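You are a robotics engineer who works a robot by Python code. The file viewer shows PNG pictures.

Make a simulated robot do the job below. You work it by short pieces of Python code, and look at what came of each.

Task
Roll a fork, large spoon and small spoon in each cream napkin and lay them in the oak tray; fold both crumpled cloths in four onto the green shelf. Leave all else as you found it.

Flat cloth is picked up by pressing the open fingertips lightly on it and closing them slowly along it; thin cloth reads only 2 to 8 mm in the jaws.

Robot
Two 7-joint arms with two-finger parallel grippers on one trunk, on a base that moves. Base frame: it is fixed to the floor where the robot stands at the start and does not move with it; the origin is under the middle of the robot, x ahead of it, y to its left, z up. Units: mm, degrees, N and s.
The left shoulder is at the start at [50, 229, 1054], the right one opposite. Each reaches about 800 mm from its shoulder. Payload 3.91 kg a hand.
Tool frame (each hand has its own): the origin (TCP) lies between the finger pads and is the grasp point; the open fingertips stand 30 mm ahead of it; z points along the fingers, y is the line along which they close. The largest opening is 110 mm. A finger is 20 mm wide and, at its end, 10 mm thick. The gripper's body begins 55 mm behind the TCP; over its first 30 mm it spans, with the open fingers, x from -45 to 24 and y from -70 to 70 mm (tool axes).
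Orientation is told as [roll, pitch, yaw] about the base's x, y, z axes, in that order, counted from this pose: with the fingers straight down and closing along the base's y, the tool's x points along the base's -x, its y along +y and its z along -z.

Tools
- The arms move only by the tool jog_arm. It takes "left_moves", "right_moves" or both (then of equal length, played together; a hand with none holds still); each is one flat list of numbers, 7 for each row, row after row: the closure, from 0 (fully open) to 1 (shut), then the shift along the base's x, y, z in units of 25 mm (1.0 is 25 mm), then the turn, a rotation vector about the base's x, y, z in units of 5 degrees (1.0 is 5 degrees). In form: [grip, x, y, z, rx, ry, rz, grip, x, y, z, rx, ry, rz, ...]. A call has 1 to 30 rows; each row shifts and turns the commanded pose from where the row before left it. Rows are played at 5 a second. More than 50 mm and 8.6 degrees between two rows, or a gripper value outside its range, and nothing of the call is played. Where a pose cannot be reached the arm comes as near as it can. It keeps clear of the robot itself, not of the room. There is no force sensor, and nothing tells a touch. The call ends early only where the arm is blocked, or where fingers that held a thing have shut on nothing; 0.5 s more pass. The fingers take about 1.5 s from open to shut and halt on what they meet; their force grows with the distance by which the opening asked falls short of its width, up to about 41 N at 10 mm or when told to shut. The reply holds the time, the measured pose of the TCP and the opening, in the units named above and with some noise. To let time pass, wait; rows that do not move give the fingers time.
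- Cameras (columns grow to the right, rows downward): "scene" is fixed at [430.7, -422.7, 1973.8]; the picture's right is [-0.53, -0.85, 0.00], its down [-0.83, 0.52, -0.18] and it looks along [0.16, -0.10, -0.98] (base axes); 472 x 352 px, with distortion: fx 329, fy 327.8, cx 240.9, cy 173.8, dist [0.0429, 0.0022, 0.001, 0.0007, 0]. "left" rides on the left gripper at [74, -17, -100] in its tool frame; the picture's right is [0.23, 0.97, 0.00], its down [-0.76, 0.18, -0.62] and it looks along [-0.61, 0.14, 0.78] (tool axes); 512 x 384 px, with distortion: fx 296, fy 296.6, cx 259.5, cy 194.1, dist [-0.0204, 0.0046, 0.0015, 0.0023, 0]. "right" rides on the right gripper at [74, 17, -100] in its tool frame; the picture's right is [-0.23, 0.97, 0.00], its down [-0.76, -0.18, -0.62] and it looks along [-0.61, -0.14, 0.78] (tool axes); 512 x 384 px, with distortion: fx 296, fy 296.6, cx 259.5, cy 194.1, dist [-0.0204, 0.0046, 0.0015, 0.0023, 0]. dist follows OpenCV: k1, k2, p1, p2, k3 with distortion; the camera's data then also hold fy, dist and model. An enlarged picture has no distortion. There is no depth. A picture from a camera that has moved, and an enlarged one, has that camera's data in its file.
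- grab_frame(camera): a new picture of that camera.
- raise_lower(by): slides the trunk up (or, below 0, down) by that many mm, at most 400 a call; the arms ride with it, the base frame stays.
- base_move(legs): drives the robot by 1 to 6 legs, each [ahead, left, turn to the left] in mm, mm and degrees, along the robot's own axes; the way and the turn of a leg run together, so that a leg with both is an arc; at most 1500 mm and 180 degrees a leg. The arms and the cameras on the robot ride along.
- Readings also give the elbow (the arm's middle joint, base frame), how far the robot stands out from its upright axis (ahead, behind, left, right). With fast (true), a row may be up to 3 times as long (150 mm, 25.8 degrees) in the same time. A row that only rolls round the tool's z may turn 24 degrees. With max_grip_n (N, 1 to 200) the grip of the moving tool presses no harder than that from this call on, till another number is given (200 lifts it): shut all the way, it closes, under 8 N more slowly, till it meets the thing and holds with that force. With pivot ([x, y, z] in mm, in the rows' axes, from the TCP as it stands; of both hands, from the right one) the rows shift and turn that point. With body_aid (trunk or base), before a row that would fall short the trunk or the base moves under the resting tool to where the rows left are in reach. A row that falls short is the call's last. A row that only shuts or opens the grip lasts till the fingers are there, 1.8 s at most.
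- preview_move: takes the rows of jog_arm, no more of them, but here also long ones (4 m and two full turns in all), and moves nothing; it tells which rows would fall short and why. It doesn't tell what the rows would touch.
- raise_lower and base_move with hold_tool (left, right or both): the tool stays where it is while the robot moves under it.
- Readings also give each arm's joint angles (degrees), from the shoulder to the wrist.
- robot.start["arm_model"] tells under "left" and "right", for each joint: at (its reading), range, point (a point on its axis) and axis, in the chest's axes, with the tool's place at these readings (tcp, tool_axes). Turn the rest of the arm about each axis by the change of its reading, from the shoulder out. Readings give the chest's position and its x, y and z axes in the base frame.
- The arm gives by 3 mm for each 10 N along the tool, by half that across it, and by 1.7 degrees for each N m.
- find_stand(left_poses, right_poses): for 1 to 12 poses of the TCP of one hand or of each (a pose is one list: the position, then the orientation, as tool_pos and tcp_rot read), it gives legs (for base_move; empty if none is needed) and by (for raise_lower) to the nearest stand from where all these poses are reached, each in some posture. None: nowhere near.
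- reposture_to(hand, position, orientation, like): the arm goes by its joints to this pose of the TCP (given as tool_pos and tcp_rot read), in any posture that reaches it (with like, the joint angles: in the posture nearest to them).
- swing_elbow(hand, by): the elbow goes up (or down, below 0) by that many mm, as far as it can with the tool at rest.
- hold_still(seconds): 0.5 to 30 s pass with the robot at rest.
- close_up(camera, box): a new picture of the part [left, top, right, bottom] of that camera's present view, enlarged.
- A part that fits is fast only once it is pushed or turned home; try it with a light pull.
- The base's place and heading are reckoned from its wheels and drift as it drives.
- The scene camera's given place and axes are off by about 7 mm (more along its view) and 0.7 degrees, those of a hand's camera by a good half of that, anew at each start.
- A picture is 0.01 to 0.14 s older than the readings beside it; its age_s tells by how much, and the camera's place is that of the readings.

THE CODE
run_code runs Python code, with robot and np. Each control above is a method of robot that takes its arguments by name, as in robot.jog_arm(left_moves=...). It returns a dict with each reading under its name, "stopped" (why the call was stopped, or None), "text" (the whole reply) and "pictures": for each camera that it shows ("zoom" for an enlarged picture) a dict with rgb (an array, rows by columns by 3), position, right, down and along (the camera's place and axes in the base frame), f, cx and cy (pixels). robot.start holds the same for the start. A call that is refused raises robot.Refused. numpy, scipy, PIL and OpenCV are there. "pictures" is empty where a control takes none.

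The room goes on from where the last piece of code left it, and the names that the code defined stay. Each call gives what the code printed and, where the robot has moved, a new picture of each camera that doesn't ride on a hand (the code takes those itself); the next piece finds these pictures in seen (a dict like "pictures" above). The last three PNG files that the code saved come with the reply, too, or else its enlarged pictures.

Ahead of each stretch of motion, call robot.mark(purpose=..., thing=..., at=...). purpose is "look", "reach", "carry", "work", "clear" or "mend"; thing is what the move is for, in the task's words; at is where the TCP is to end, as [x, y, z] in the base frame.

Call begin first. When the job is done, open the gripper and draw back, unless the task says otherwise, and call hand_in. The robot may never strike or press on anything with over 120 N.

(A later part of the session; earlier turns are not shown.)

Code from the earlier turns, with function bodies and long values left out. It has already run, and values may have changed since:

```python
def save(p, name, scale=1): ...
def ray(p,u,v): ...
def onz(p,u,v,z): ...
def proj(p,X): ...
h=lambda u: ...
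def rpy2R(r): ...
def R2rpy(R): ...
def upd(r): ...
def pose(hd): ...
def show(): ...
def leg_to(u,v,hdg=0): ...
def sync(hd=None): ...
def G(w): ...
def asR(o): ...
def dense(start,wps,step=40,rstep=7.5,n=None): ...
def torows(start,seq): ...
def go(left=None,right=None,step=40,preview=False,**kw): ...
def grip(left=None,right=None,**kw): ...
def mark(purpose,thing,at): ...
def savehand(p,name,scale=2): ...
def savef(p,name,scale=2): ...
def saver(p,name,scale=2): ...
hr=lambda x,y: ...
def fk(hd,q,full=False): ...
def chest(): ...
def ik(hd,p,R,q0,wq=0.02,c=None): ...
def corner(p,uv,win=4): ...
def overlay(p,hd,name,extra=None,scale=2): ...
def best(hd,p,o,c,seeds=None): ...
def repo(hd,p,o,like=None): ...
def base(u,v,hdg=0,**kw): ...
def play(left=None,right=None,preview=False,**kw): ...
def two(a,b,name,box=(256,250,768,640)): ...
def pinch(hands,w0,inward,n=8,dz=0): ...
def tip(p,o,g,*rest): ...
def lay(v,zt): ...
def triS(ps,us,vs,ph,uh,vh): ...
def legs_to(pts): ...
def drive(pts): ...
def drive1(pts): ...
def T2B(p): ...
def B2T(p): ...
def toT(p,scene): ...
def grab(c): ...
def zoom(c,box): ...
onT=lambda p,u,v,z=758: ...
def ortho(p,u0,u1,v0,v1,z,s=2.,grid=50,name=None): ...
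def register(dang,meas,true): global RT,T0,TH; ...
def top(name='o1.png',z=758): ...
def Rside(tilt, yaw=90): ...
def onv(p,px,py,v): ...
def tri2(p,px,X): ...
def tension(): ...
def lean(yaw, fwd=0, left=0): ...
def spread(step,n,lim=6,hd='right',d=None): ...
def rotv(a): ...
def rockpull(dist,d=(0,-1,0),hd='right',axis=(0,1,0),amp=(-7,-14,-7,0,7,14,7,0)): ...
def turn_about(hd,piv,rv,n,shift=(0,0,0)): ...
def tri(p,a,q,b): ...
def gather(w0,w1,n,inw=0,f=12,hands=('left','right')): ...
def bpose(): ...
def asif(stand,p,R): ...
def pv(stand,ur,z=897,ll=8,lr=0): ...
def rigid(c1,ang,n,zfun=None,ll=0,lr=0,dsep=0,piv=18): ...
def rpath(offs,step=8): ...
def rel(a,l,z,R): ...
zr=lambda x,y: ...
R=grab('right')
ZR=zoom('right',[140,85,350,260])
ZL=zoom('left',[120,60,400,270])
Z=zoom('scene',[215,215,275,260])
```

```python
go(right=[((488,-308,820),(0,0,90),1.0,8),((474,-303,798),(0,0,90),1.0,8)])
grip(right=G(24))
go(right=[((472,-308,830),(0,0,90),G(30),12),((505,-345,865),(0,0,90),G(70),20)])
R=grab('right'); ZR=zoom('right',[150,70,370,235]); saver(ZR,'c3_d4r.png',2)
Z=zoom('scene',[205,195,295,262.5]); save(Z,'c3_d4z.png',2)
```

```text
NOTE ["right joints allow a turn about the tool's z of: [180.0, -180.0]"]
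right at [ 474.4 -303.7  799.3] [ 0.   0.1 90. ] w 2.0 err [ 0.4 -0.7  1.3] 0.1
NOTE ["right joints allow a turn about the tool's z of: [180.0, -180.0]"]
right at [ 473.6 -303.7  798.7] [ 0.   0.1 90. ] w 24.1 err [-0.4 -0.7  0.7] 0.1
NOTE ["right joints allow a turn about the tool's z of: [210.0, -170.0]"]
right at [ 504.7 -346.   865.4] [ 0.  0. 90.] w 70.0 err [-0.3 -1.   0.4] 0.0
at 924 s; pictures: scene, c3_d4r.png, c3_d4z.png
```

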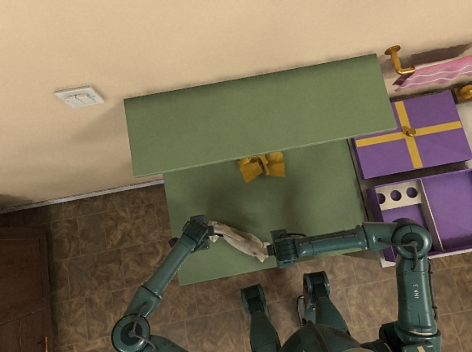

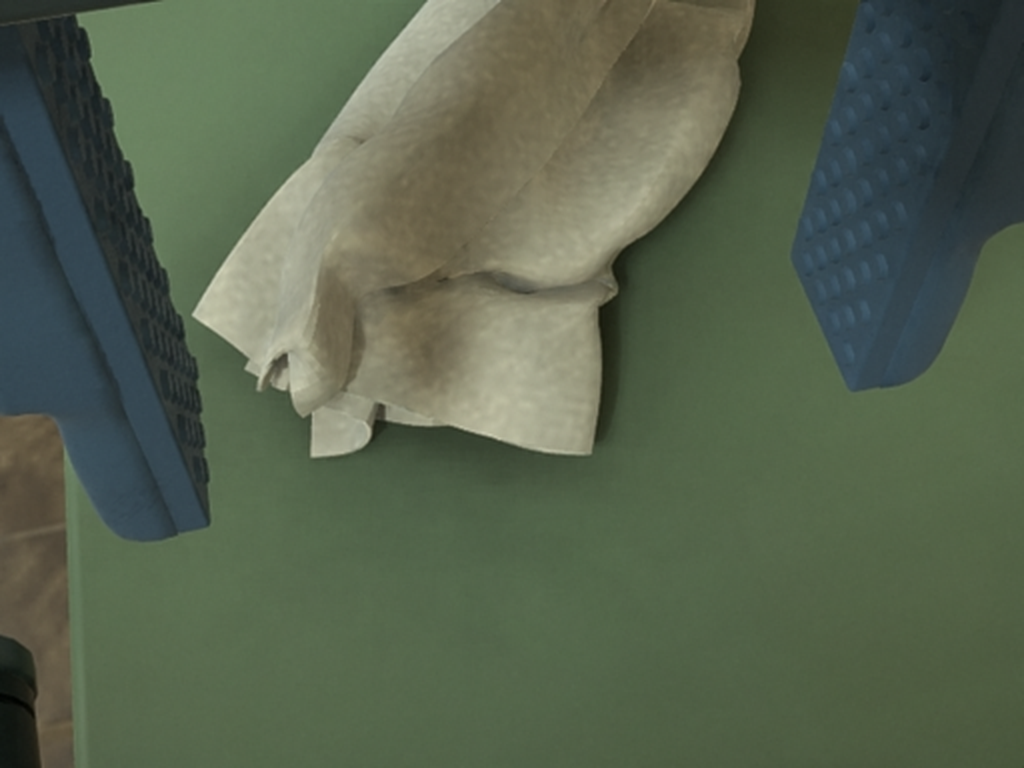

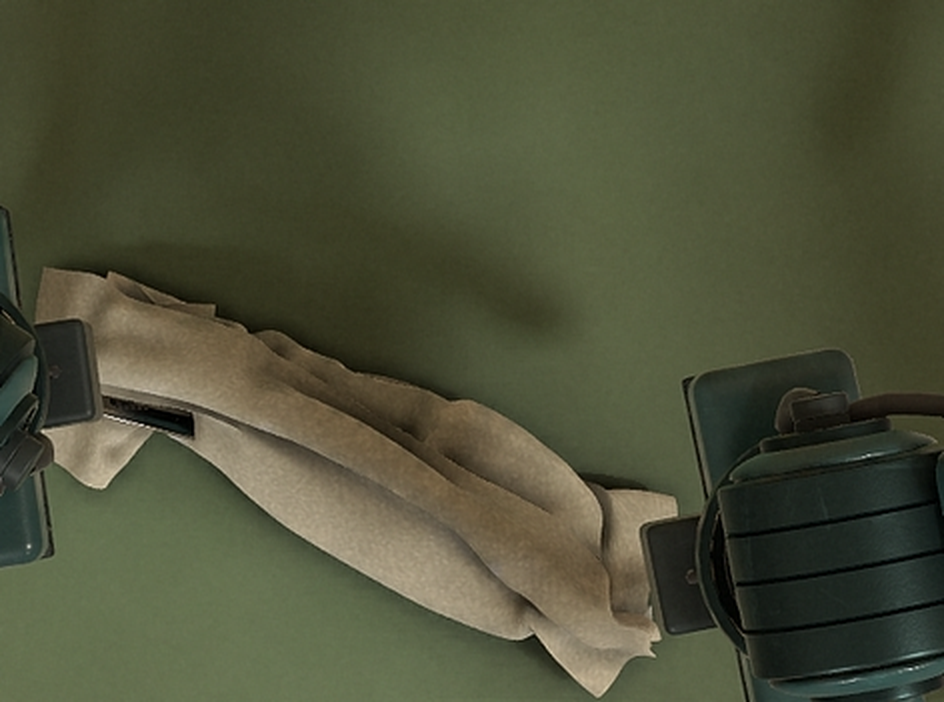

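```python
ortho(R,450,590,-360,-220,765,6,grid=10,name='c3_d5o.png')
ZR=zoom('right',[255,115,335,175]); saver(ZR,'c3_d5r.png',2)
```

```text
at 927 s; pictures: c3_d5o.png, c3_d5r.png
```

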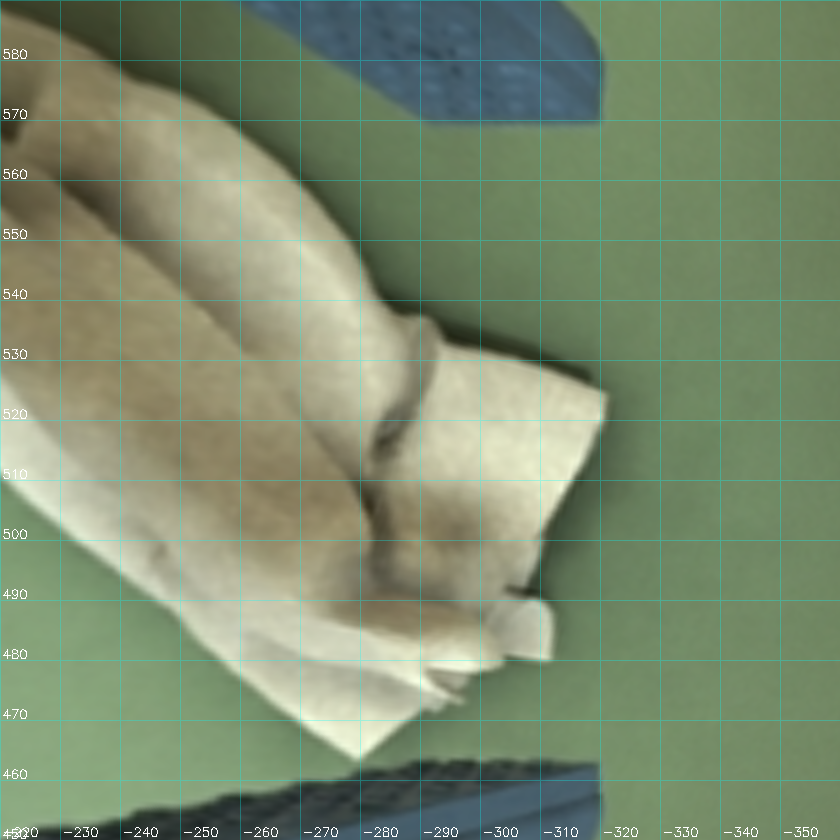

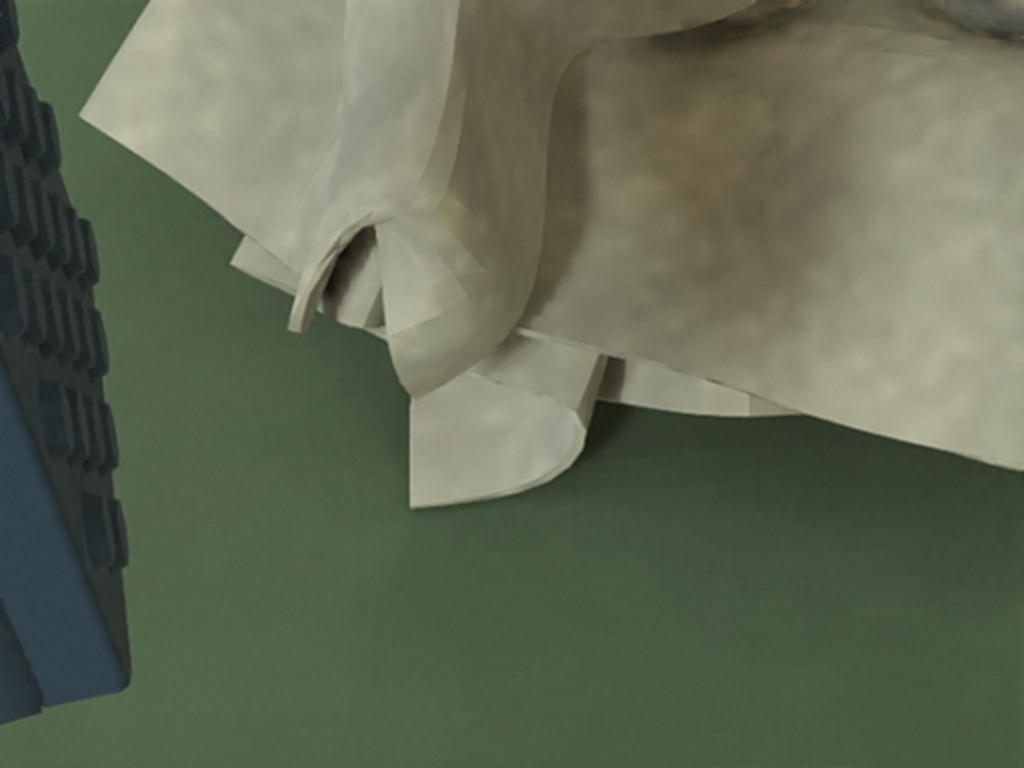

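```python
go(right=[((484,-318,825),(0,0,65),G(26),20),((483,-314.5,805),(0,0,63),G(24),12),((483,-314.5,793),(0,0,63),G(24),6)])
R=grab('right'); ZR=zoom('right',[190,100,330,205]); saver(ZR,'c3_d6a.png',2)
grip(right=1.0,max_grip_n=30)
go(right=[((490,-322,808),(0,0,63),1.0,6),((520,-338,840),(0,0,70),1.0,9)])
print(tension())
R=grab('right'); ZR=zoom('right',[150,40,370,205]); saver(ZR,'c3_d6b.png',2)
Z=zoom('scene',[205,195,295,262.5]); save(Z,'c3_d6z.png',2)
```

```text
NOTE ["right joints allow a turn about the tool's z of: [140.0, -200.0]"]
right at [ 482.9 -314.5  793.2] [-0.2  0.1 62.8] w 24.4 err [-0.1 -0.   0.2] 0.3
NOTE ["right joints allow a turn about the tool's z of: [140.0, -200.0]"]
right at [ 482.9 -314.8  793.7] [-0.2  0.  62.8] w 2.3 err [-0.1 -0.3  0.7] 0.3
NOTE ["right joints allow a turn about the tool's z of: [190.0, -190.0]"]
right at [ 519.2 -338.9  840.8] [ 0.   0.  69.8] w 2.3 err [-0.8 -0.9  0.8] 0.2
-1.421653367854514
at 935 s; pictures: scene, c3_d6a.png, c3_d6b.png, c3_d6z.png
```

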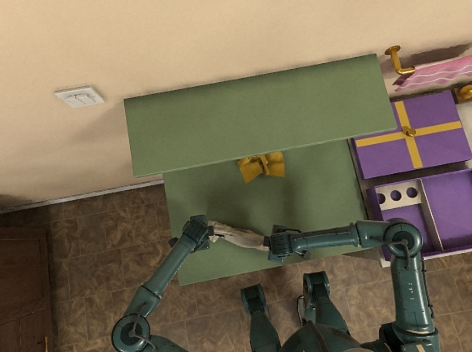

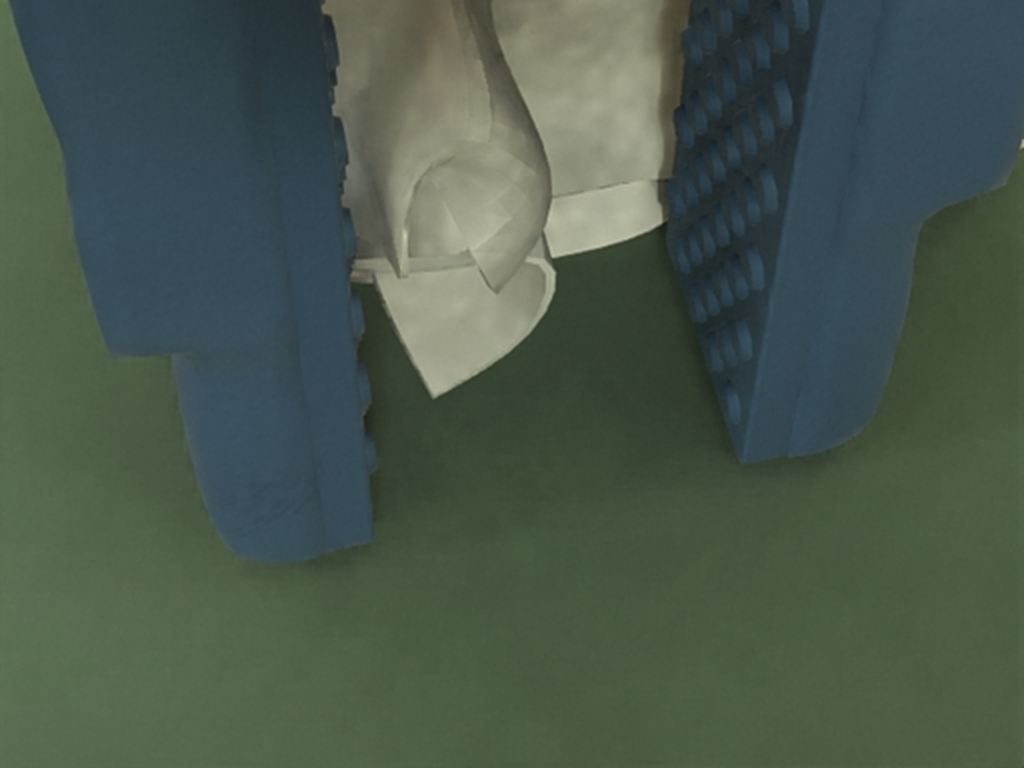

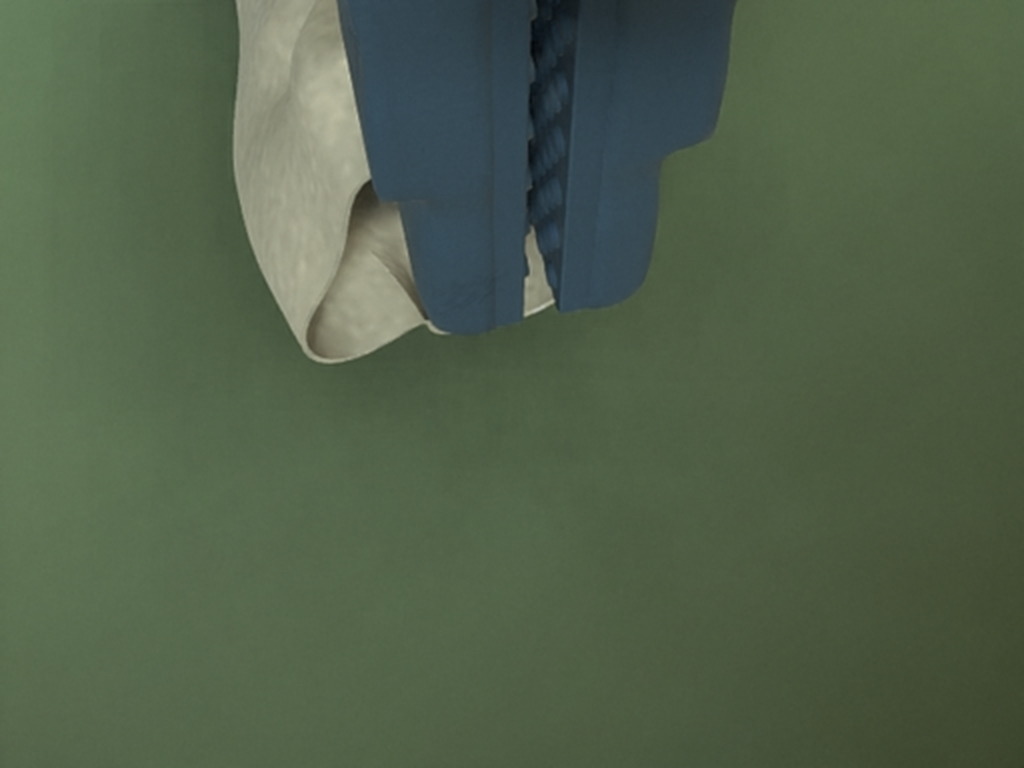

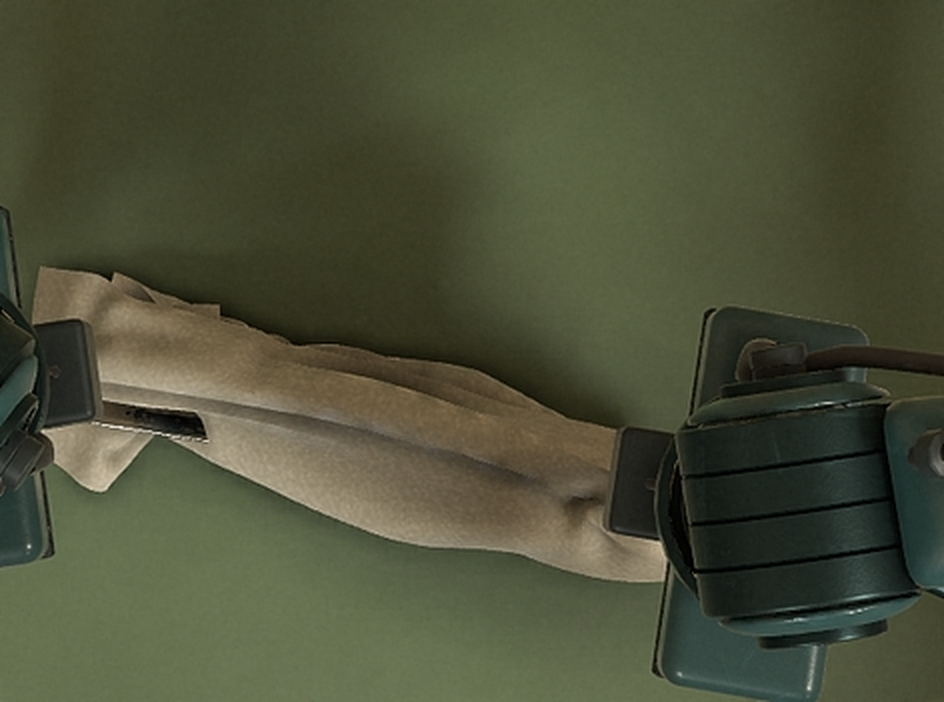

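```python
go(right=[((560,-335,858),(0,0,80),1.0,10),((600,-305,868),(0,0,90),1.0,10),((625,-265,860),(0,0,90),1.0,10)])
print(tension())
R=grab('right'); saver(R,'c3_d7r.png',2)
Z=zoom('scene',[205,185,295,252.5]); save(Z,'c3_d7z.png',2)
```

```text
NOTE ["right joints allow a turn about the tool's z of: [200.0, -140.0]"]
right at [ 624.2 -266.1  860.6] [ 0.   0.1 90. ] w 2.3 err [-0.8 -1.1  0.6] 0.1
-1.3690302626099888
at 939 s; pictures: scene, c3_d7r.png, c3_d7z.png
```

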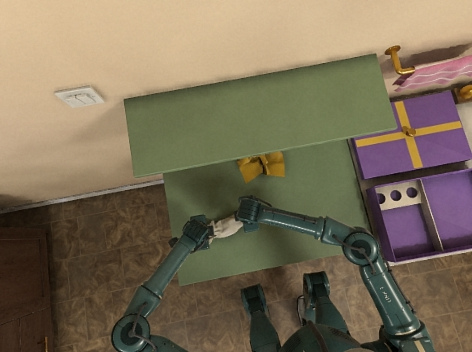

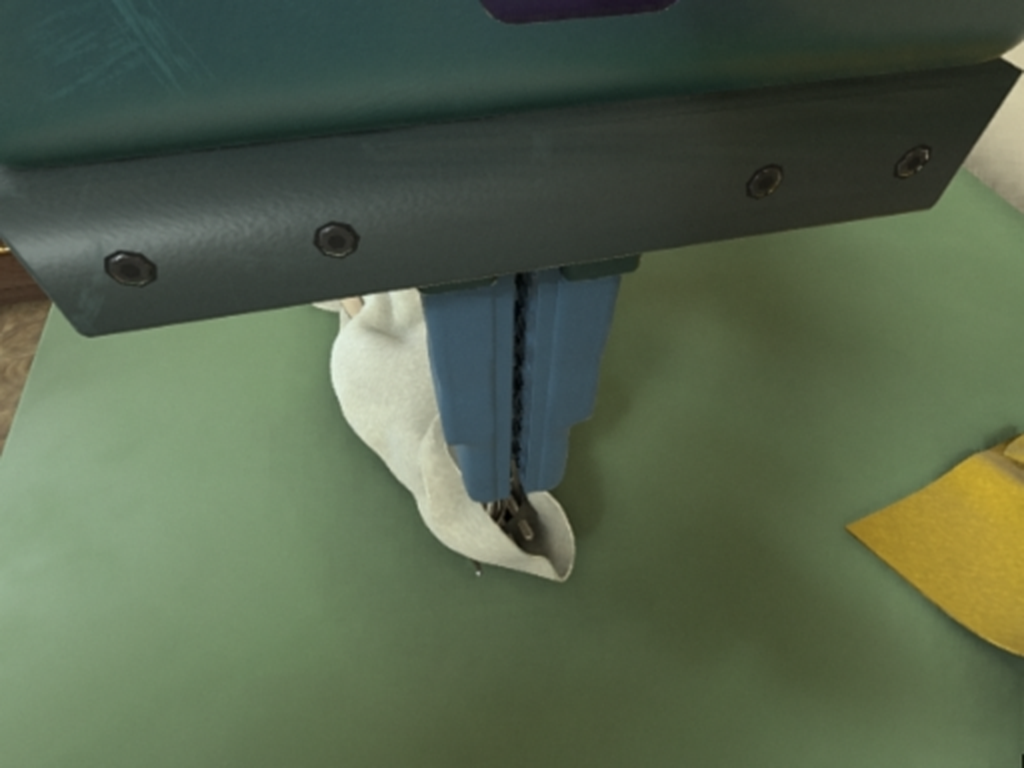

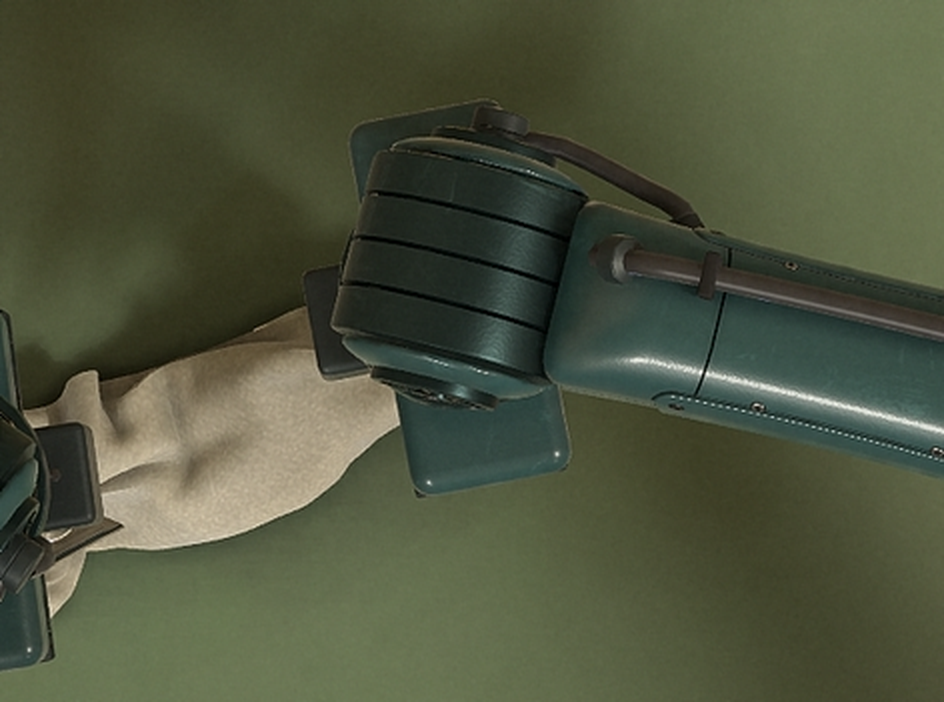

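```python
ZR=zoom('right',[200,80,320,170]); saver(ZR,'c3_d8r.png',2)
L=grab('left'); saver(L,'c3_d8l.png',2)
```

```text
at 939 s; pictures: c3_d8r.png, c3_d8l.png
```

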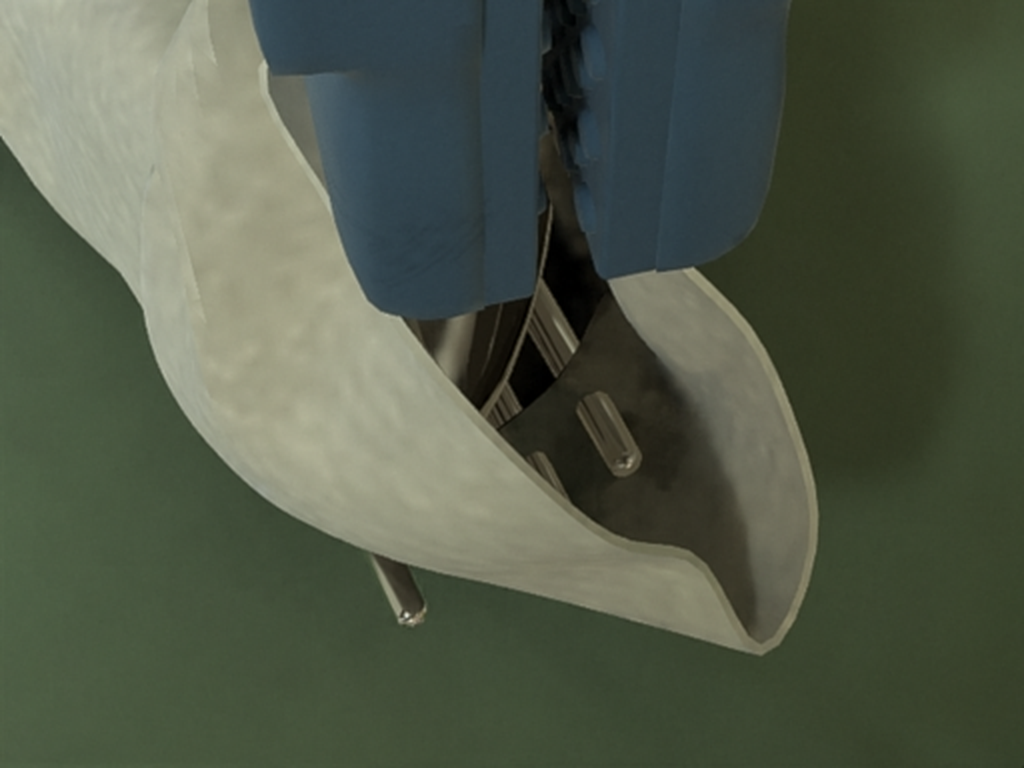

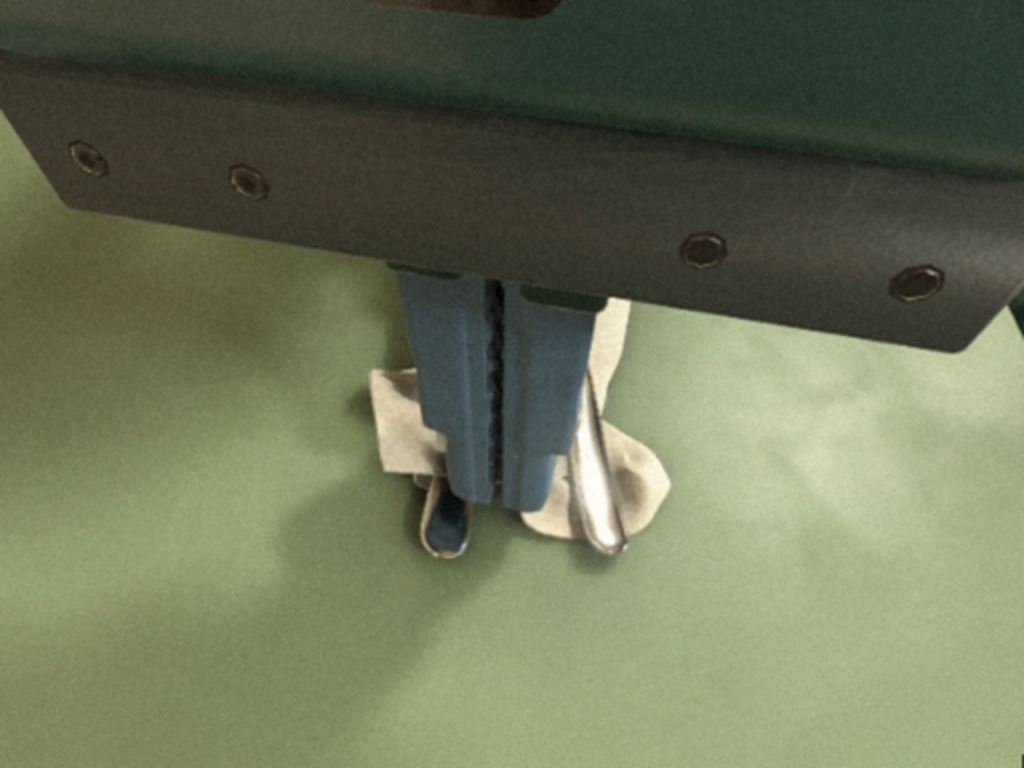

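```python
ZL=zoom('left',[170,85,350,220]); saver(ZL,'c3_d9l.png',2)
ortho(L,530,650,-160,-50,763,6,grid=10,name='c3_d9o.png');
```

```text
at 939 s; pictures: c3_d9l.png, c3_d9o.png
```

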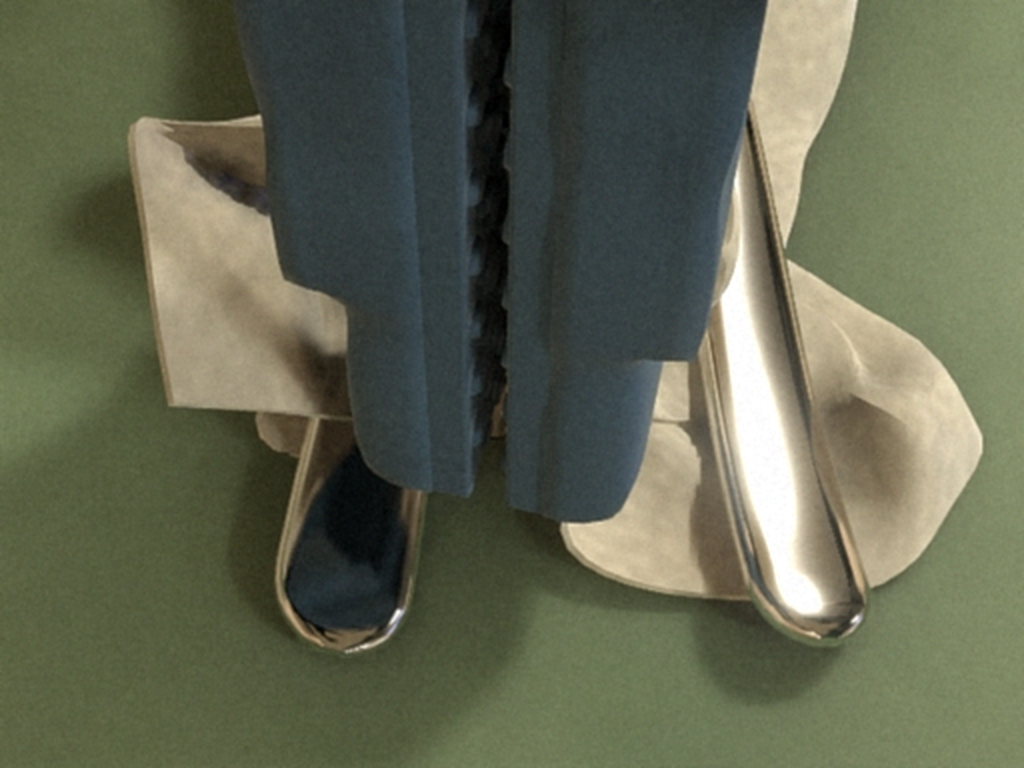

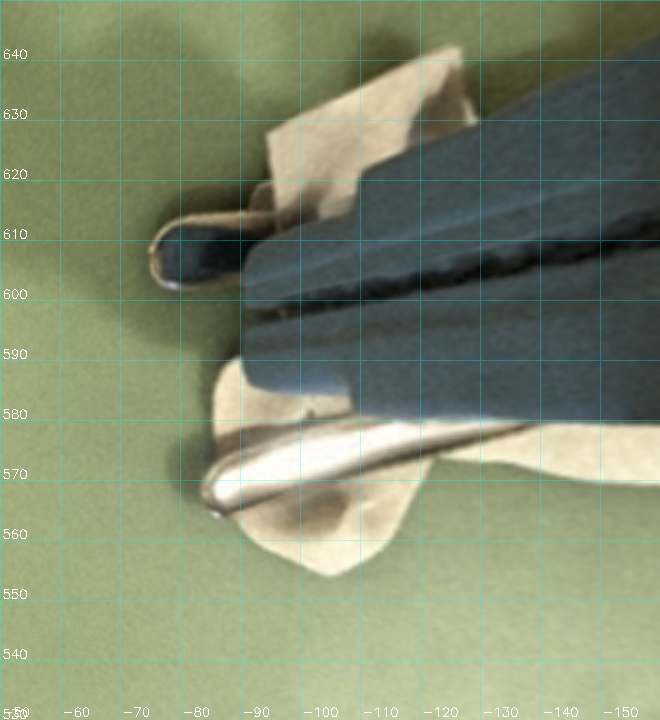

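```python
mark('mend','fork',(608,-80,791))
grip(left=G(14))
go(left=[((597,-97,812),(0,0,268),G(18),8),((608,-78,812),(0,0,272),G(24),8)])
L=grab('left'); ZL=zoom('left',[170,85,350,220]); saver(ZL,'c3_e1l.png',2)
ortho(L,530,650,-160,-50,763,6,grid=10,name='c3_e1o.png');
```

```text
NOTE ["left joints allow a turn about the tool's z of: [300.0, -40.0]"]
left at [595.9 -99.6 799. ] [ -0.2   0.  -91.8] w 13.9 err [-0.1  0.4 -0. ] 0.3
NOTE ["left joints allow a turn about the tool's z of: [300.0, -40.0]"]
left at [607.5 -77.8 812.4] [ -0.2   0.  -88. ] w 24.1 err [-0.5  0.2  0.4] 0.2
at 941 s; pictures: scene, c3_e1l.png, c3_e1o.png
```

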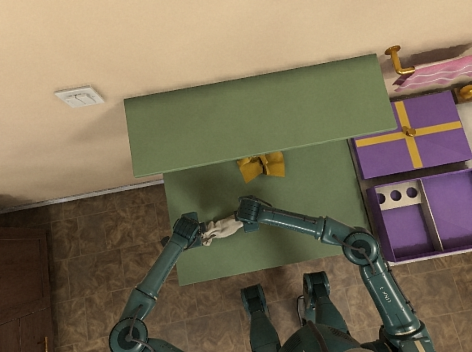

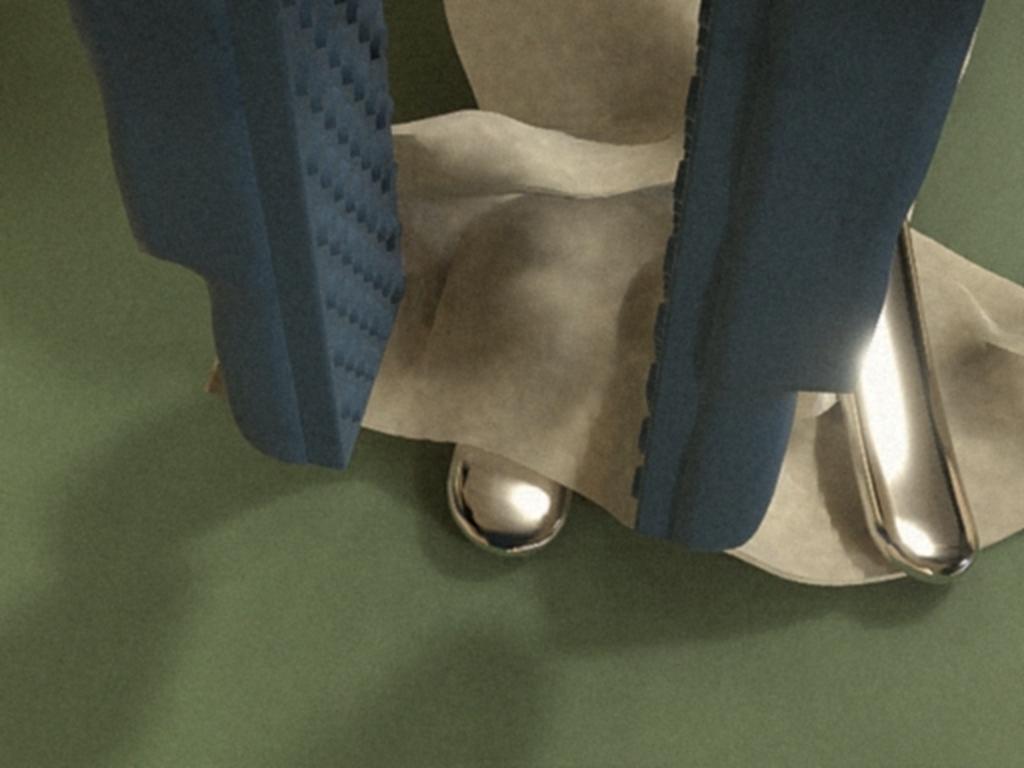

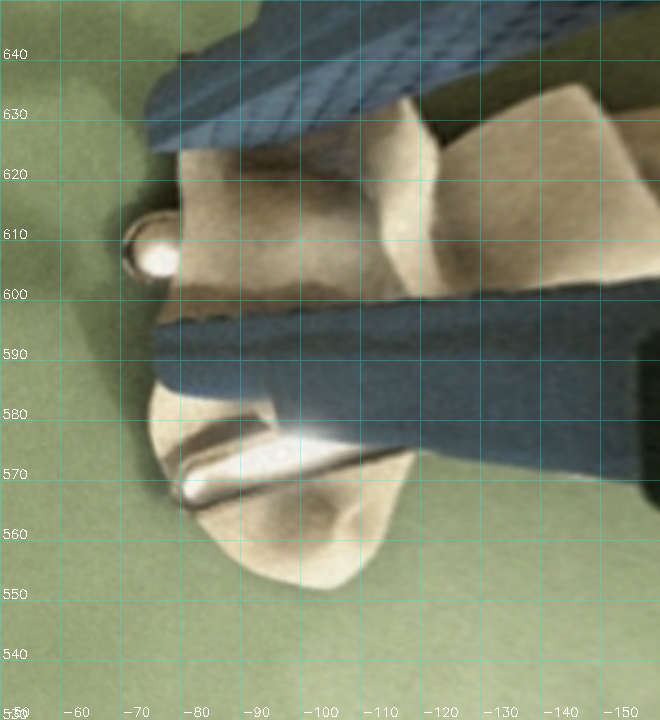

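```python
go(left=[((608.5,-62,803),(0,0,271),G(20),10),((608.5,-62,791.3),(0,0,271),G(20),6),((608.5,-80,791.3),(0,0,271),G(20),5)])
L=grab('left'); ZL=zoom('left',[170,85,350,220]); saver(ZL,'c3_e2a.png',2)
grip(left=1.0,max_grip_n=25)
L=grab('left'); ZL=zoom('left',[170,85,350,220]); saver(ZL,'c3_e2b.png',2)
```

```text
NOTE ["left joints allow a turn about the tool's z of: [300.0, -40.0]"]
left at [608.5 -79.9 791.1] [ -0.2   0.1 -89.1] w 18.2 err [-0.   0.1 -0.2] 0.2
NOTE ["left joints allow a turn about the tool's z of: [300.0, -40.0]"]
left at [608.  -79.8 791.4] [ -0.1   0.1 -89.1] w 0.7 err [-0.5  0.2  0.1] 0.2
at 946 s; pictures: scene, c3_e2a.png, c3_e2b.png
```

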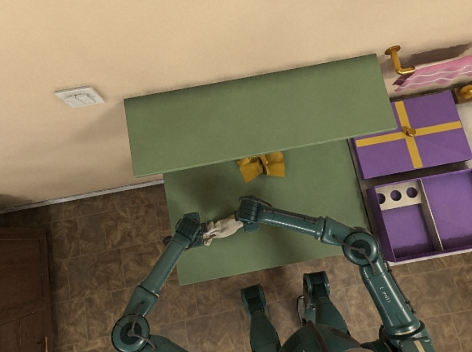

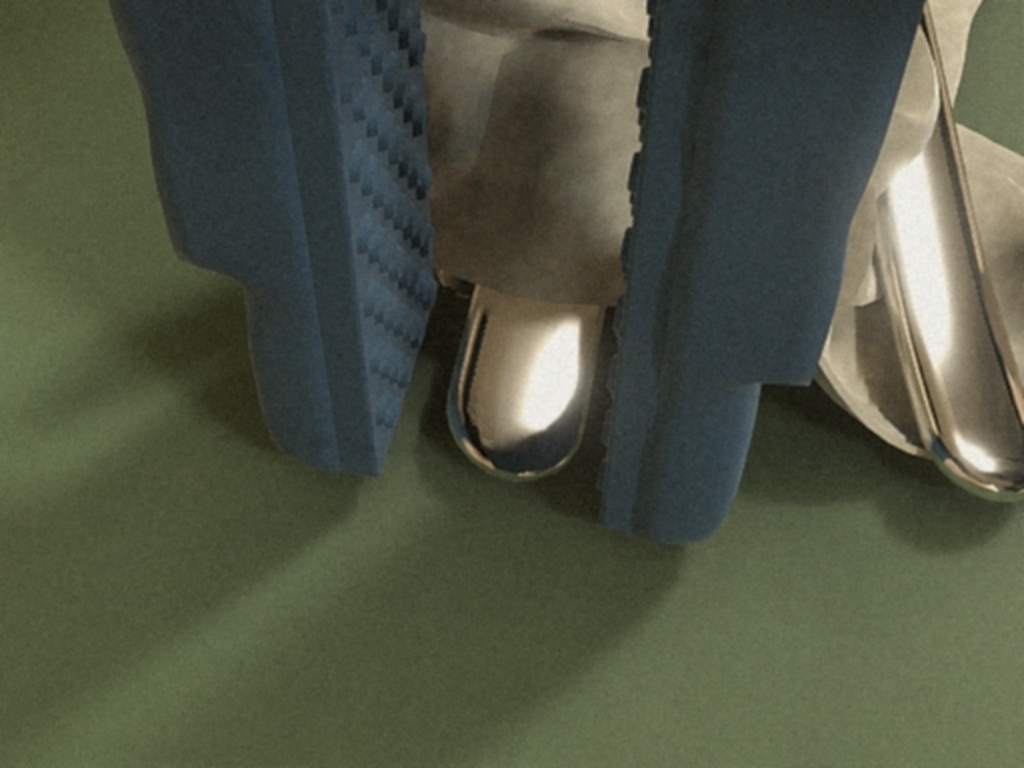

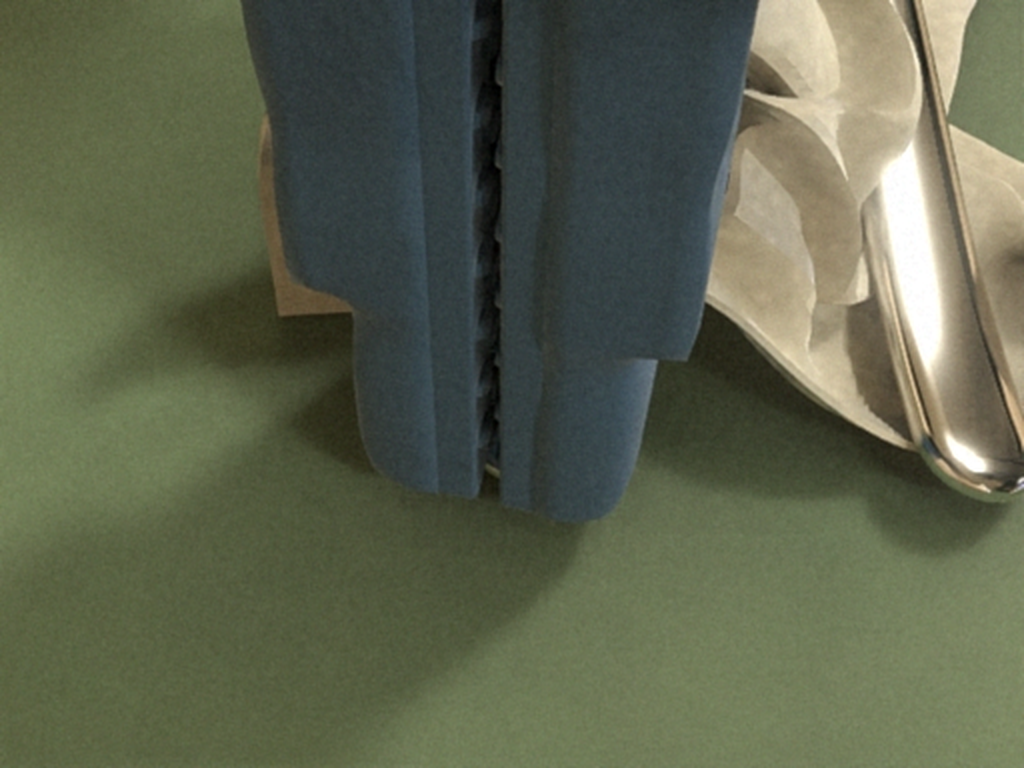

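```python
grip(left=G(20))
go(left=[((608,-82,787.5),(0,0,271),G(20),2)])
grip(left=1.0,max_grip_n=25)
L=grab('left'); ZL=zoom('left',[170,85,350,220]); saver(ZL,'c3_e3.png',2)
```

```text
NOTE ["left joints allow a turn about the tool's z of: [300.0, -40.0]"]
left at [608.1 -79.8 791.3] [ -0.1   0.1 -89. ] w 19.5 err [-0.4  0.2 -0. ] 0.1
NOTE ["left joints allow a turn about the tool's z of: [300.0, -40.0]"]
left at [608.  -82.  789.4] [  0.    0.1 -89. ] w 19.5 err [0.  0.  1.9] 0.1
NOTE ["left joints allow a turn about the tool's z of: [300.0, -40.0]"]
left at [608.3 -82.4 789.3] [  0.2  -0.1 -89. ] w 11.9 err [ 0.3 -0.4  1.8] 0.2
at 948 s; pictures: scene, c3_e3.png
```

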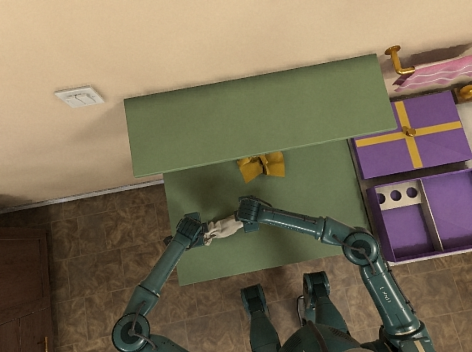

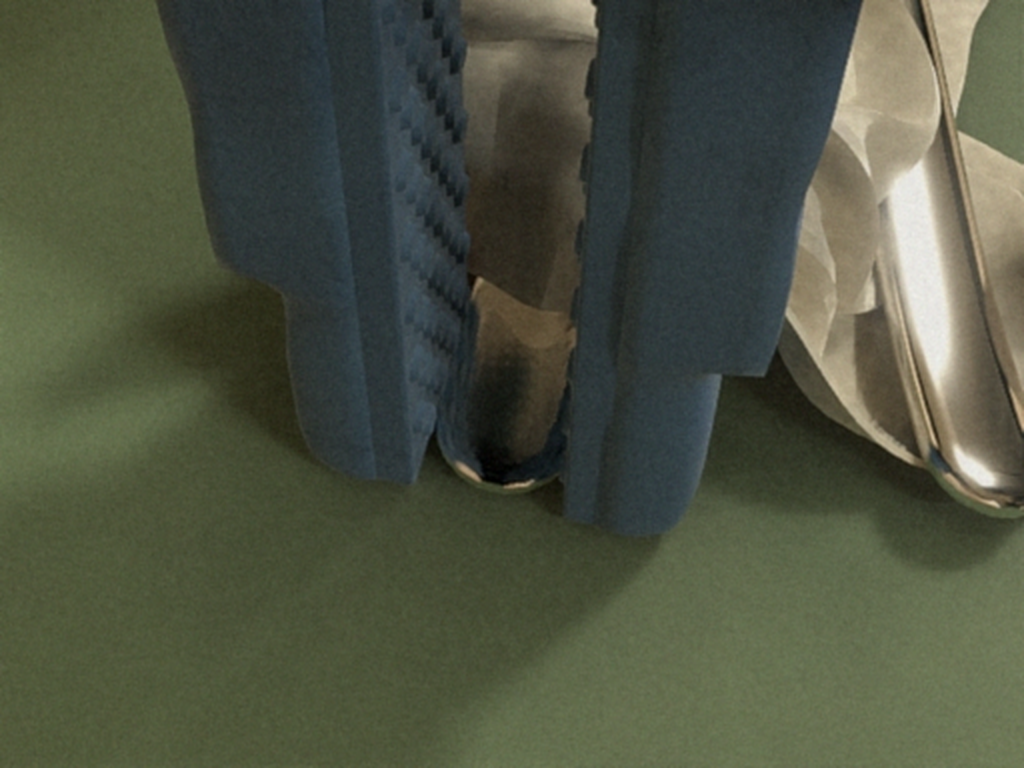

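```python
go(right=[((622,-320,850),(0,0,90),1.0,8)])
print(tension())
R=grab('right'); ZR=zoom('right',[150,40,370,205]); saver(ZR,'c3_e4r.png',2)
Z=zoom('scene',[195,185,295,260]); save(Z,'c3_e4z.png',2)
```

```text
NOTE ["right joints allow a turn about the tool's z of: [200.0, -150.0]"]
right at [ 620.9 -320.8  850.5] [ 0.   0.1 90. ] w 2.3 err [-1.1 -0.8  0.5] 0.1
-0.03650469446962956
at 951 s; pictures: scene, c3_e4r.png, c3_e4z.png
```

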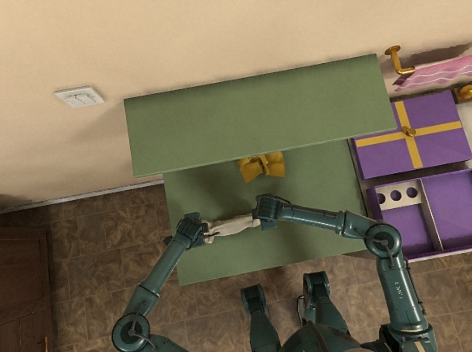

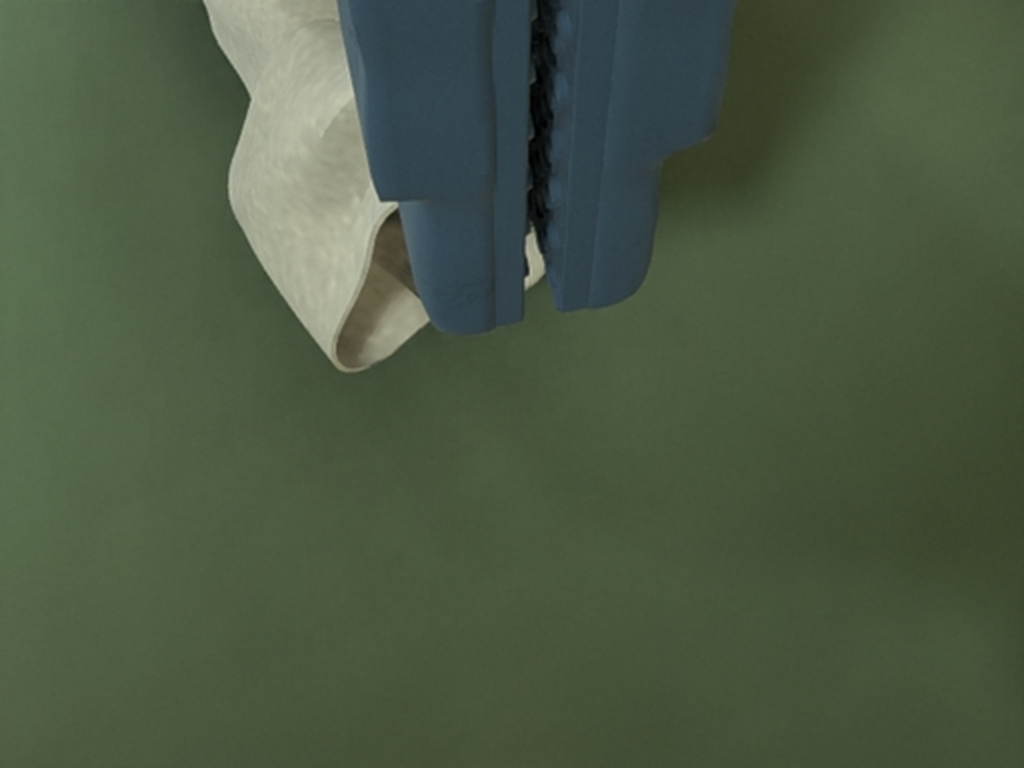

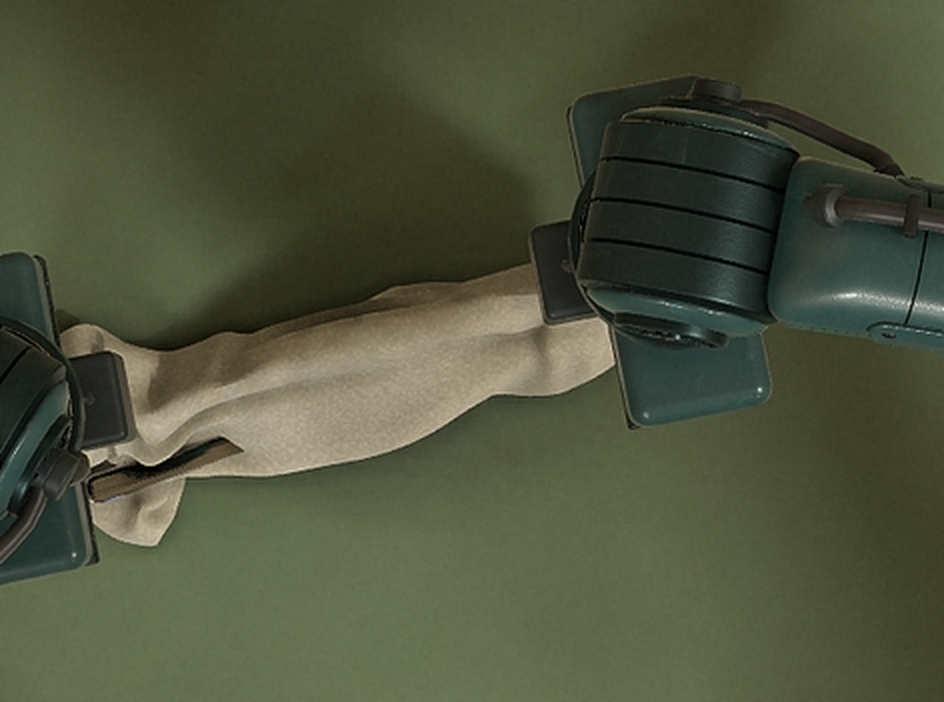

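```python
spread(15,6,lim=2.5,d=(0,-1,-0.25))
L=grab('left'); ZL=zoom('left',[150,85,370,250]); saver(ZL,'c3_e5l.png',2)
Z=zoom('scene',[195,175,315,265]); save(Z,'c3_e5z.png',2)
```

```text
sep 261.0 tension mm -1.0 w 11.6 2.3
sep 273.0 tension mm -0.4 w 11.6 2.3
sep 287.0 tension mm -0.7 w 11.6 2.3
sep 300.0 tension mm 0.7 w 11.6 2.3
sep 311.0 tension mm 3.2 w 11.6 2.3
at 958 s; pictures: scene, c3_e5l.png, c3_e5z.png
```

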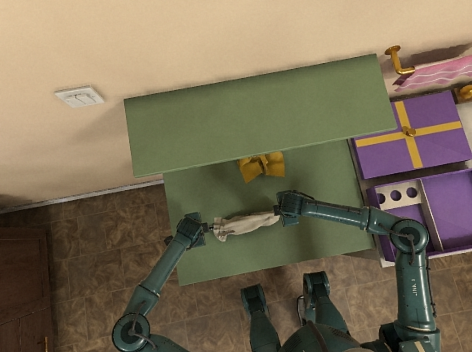

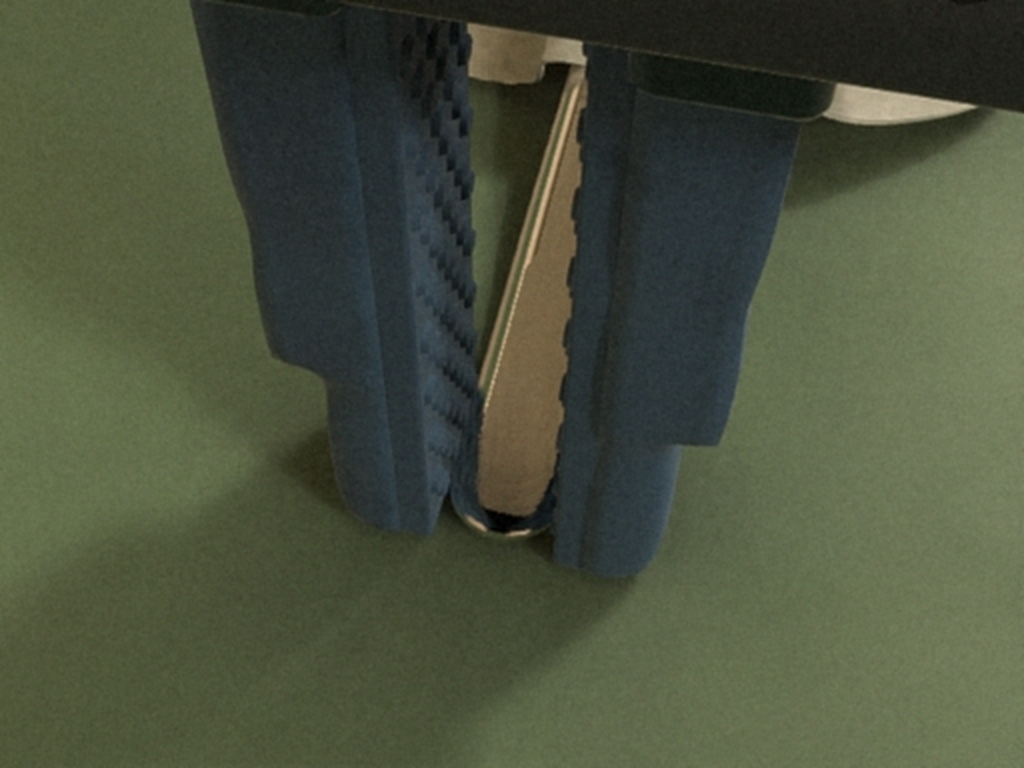

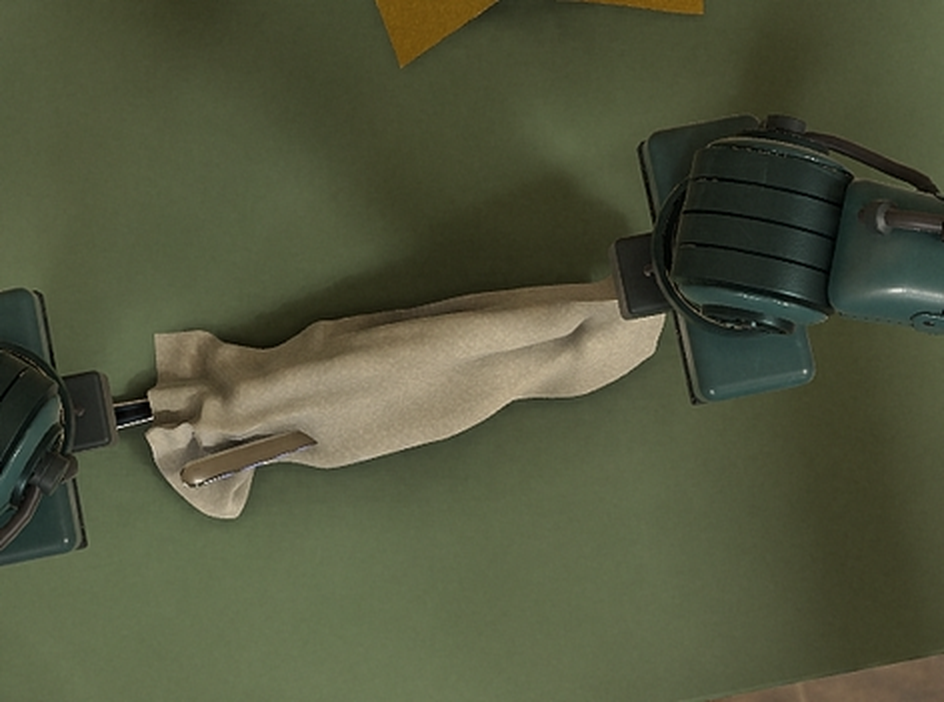

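```python
spread(4,5,lim=5.8,d=(0,-1,0))
L=grab('left'); ZL=zoom('left',[150,85,370,250]); saver(ZL,'c3_e6l.png',2)
Z=zoom('scene',[195,175,315,265]); save(Z,'c3_e6z.png',2)
```

```text
sep 313.0 tension mm 4.8 w 11.6 2.3
sep 317.0 tension mm 4.9 w 11.6 2.3
sep 322.0 tension mm 4.4 w 11.9 2.3
sep 327.0 tension mm 2.7 w 11.6 2.3
sep 330.0 tension mm 4.4 w 11.9 2.3
at 967 s; pictures: scene, c3_e6l.png, c3_e6z.png
```

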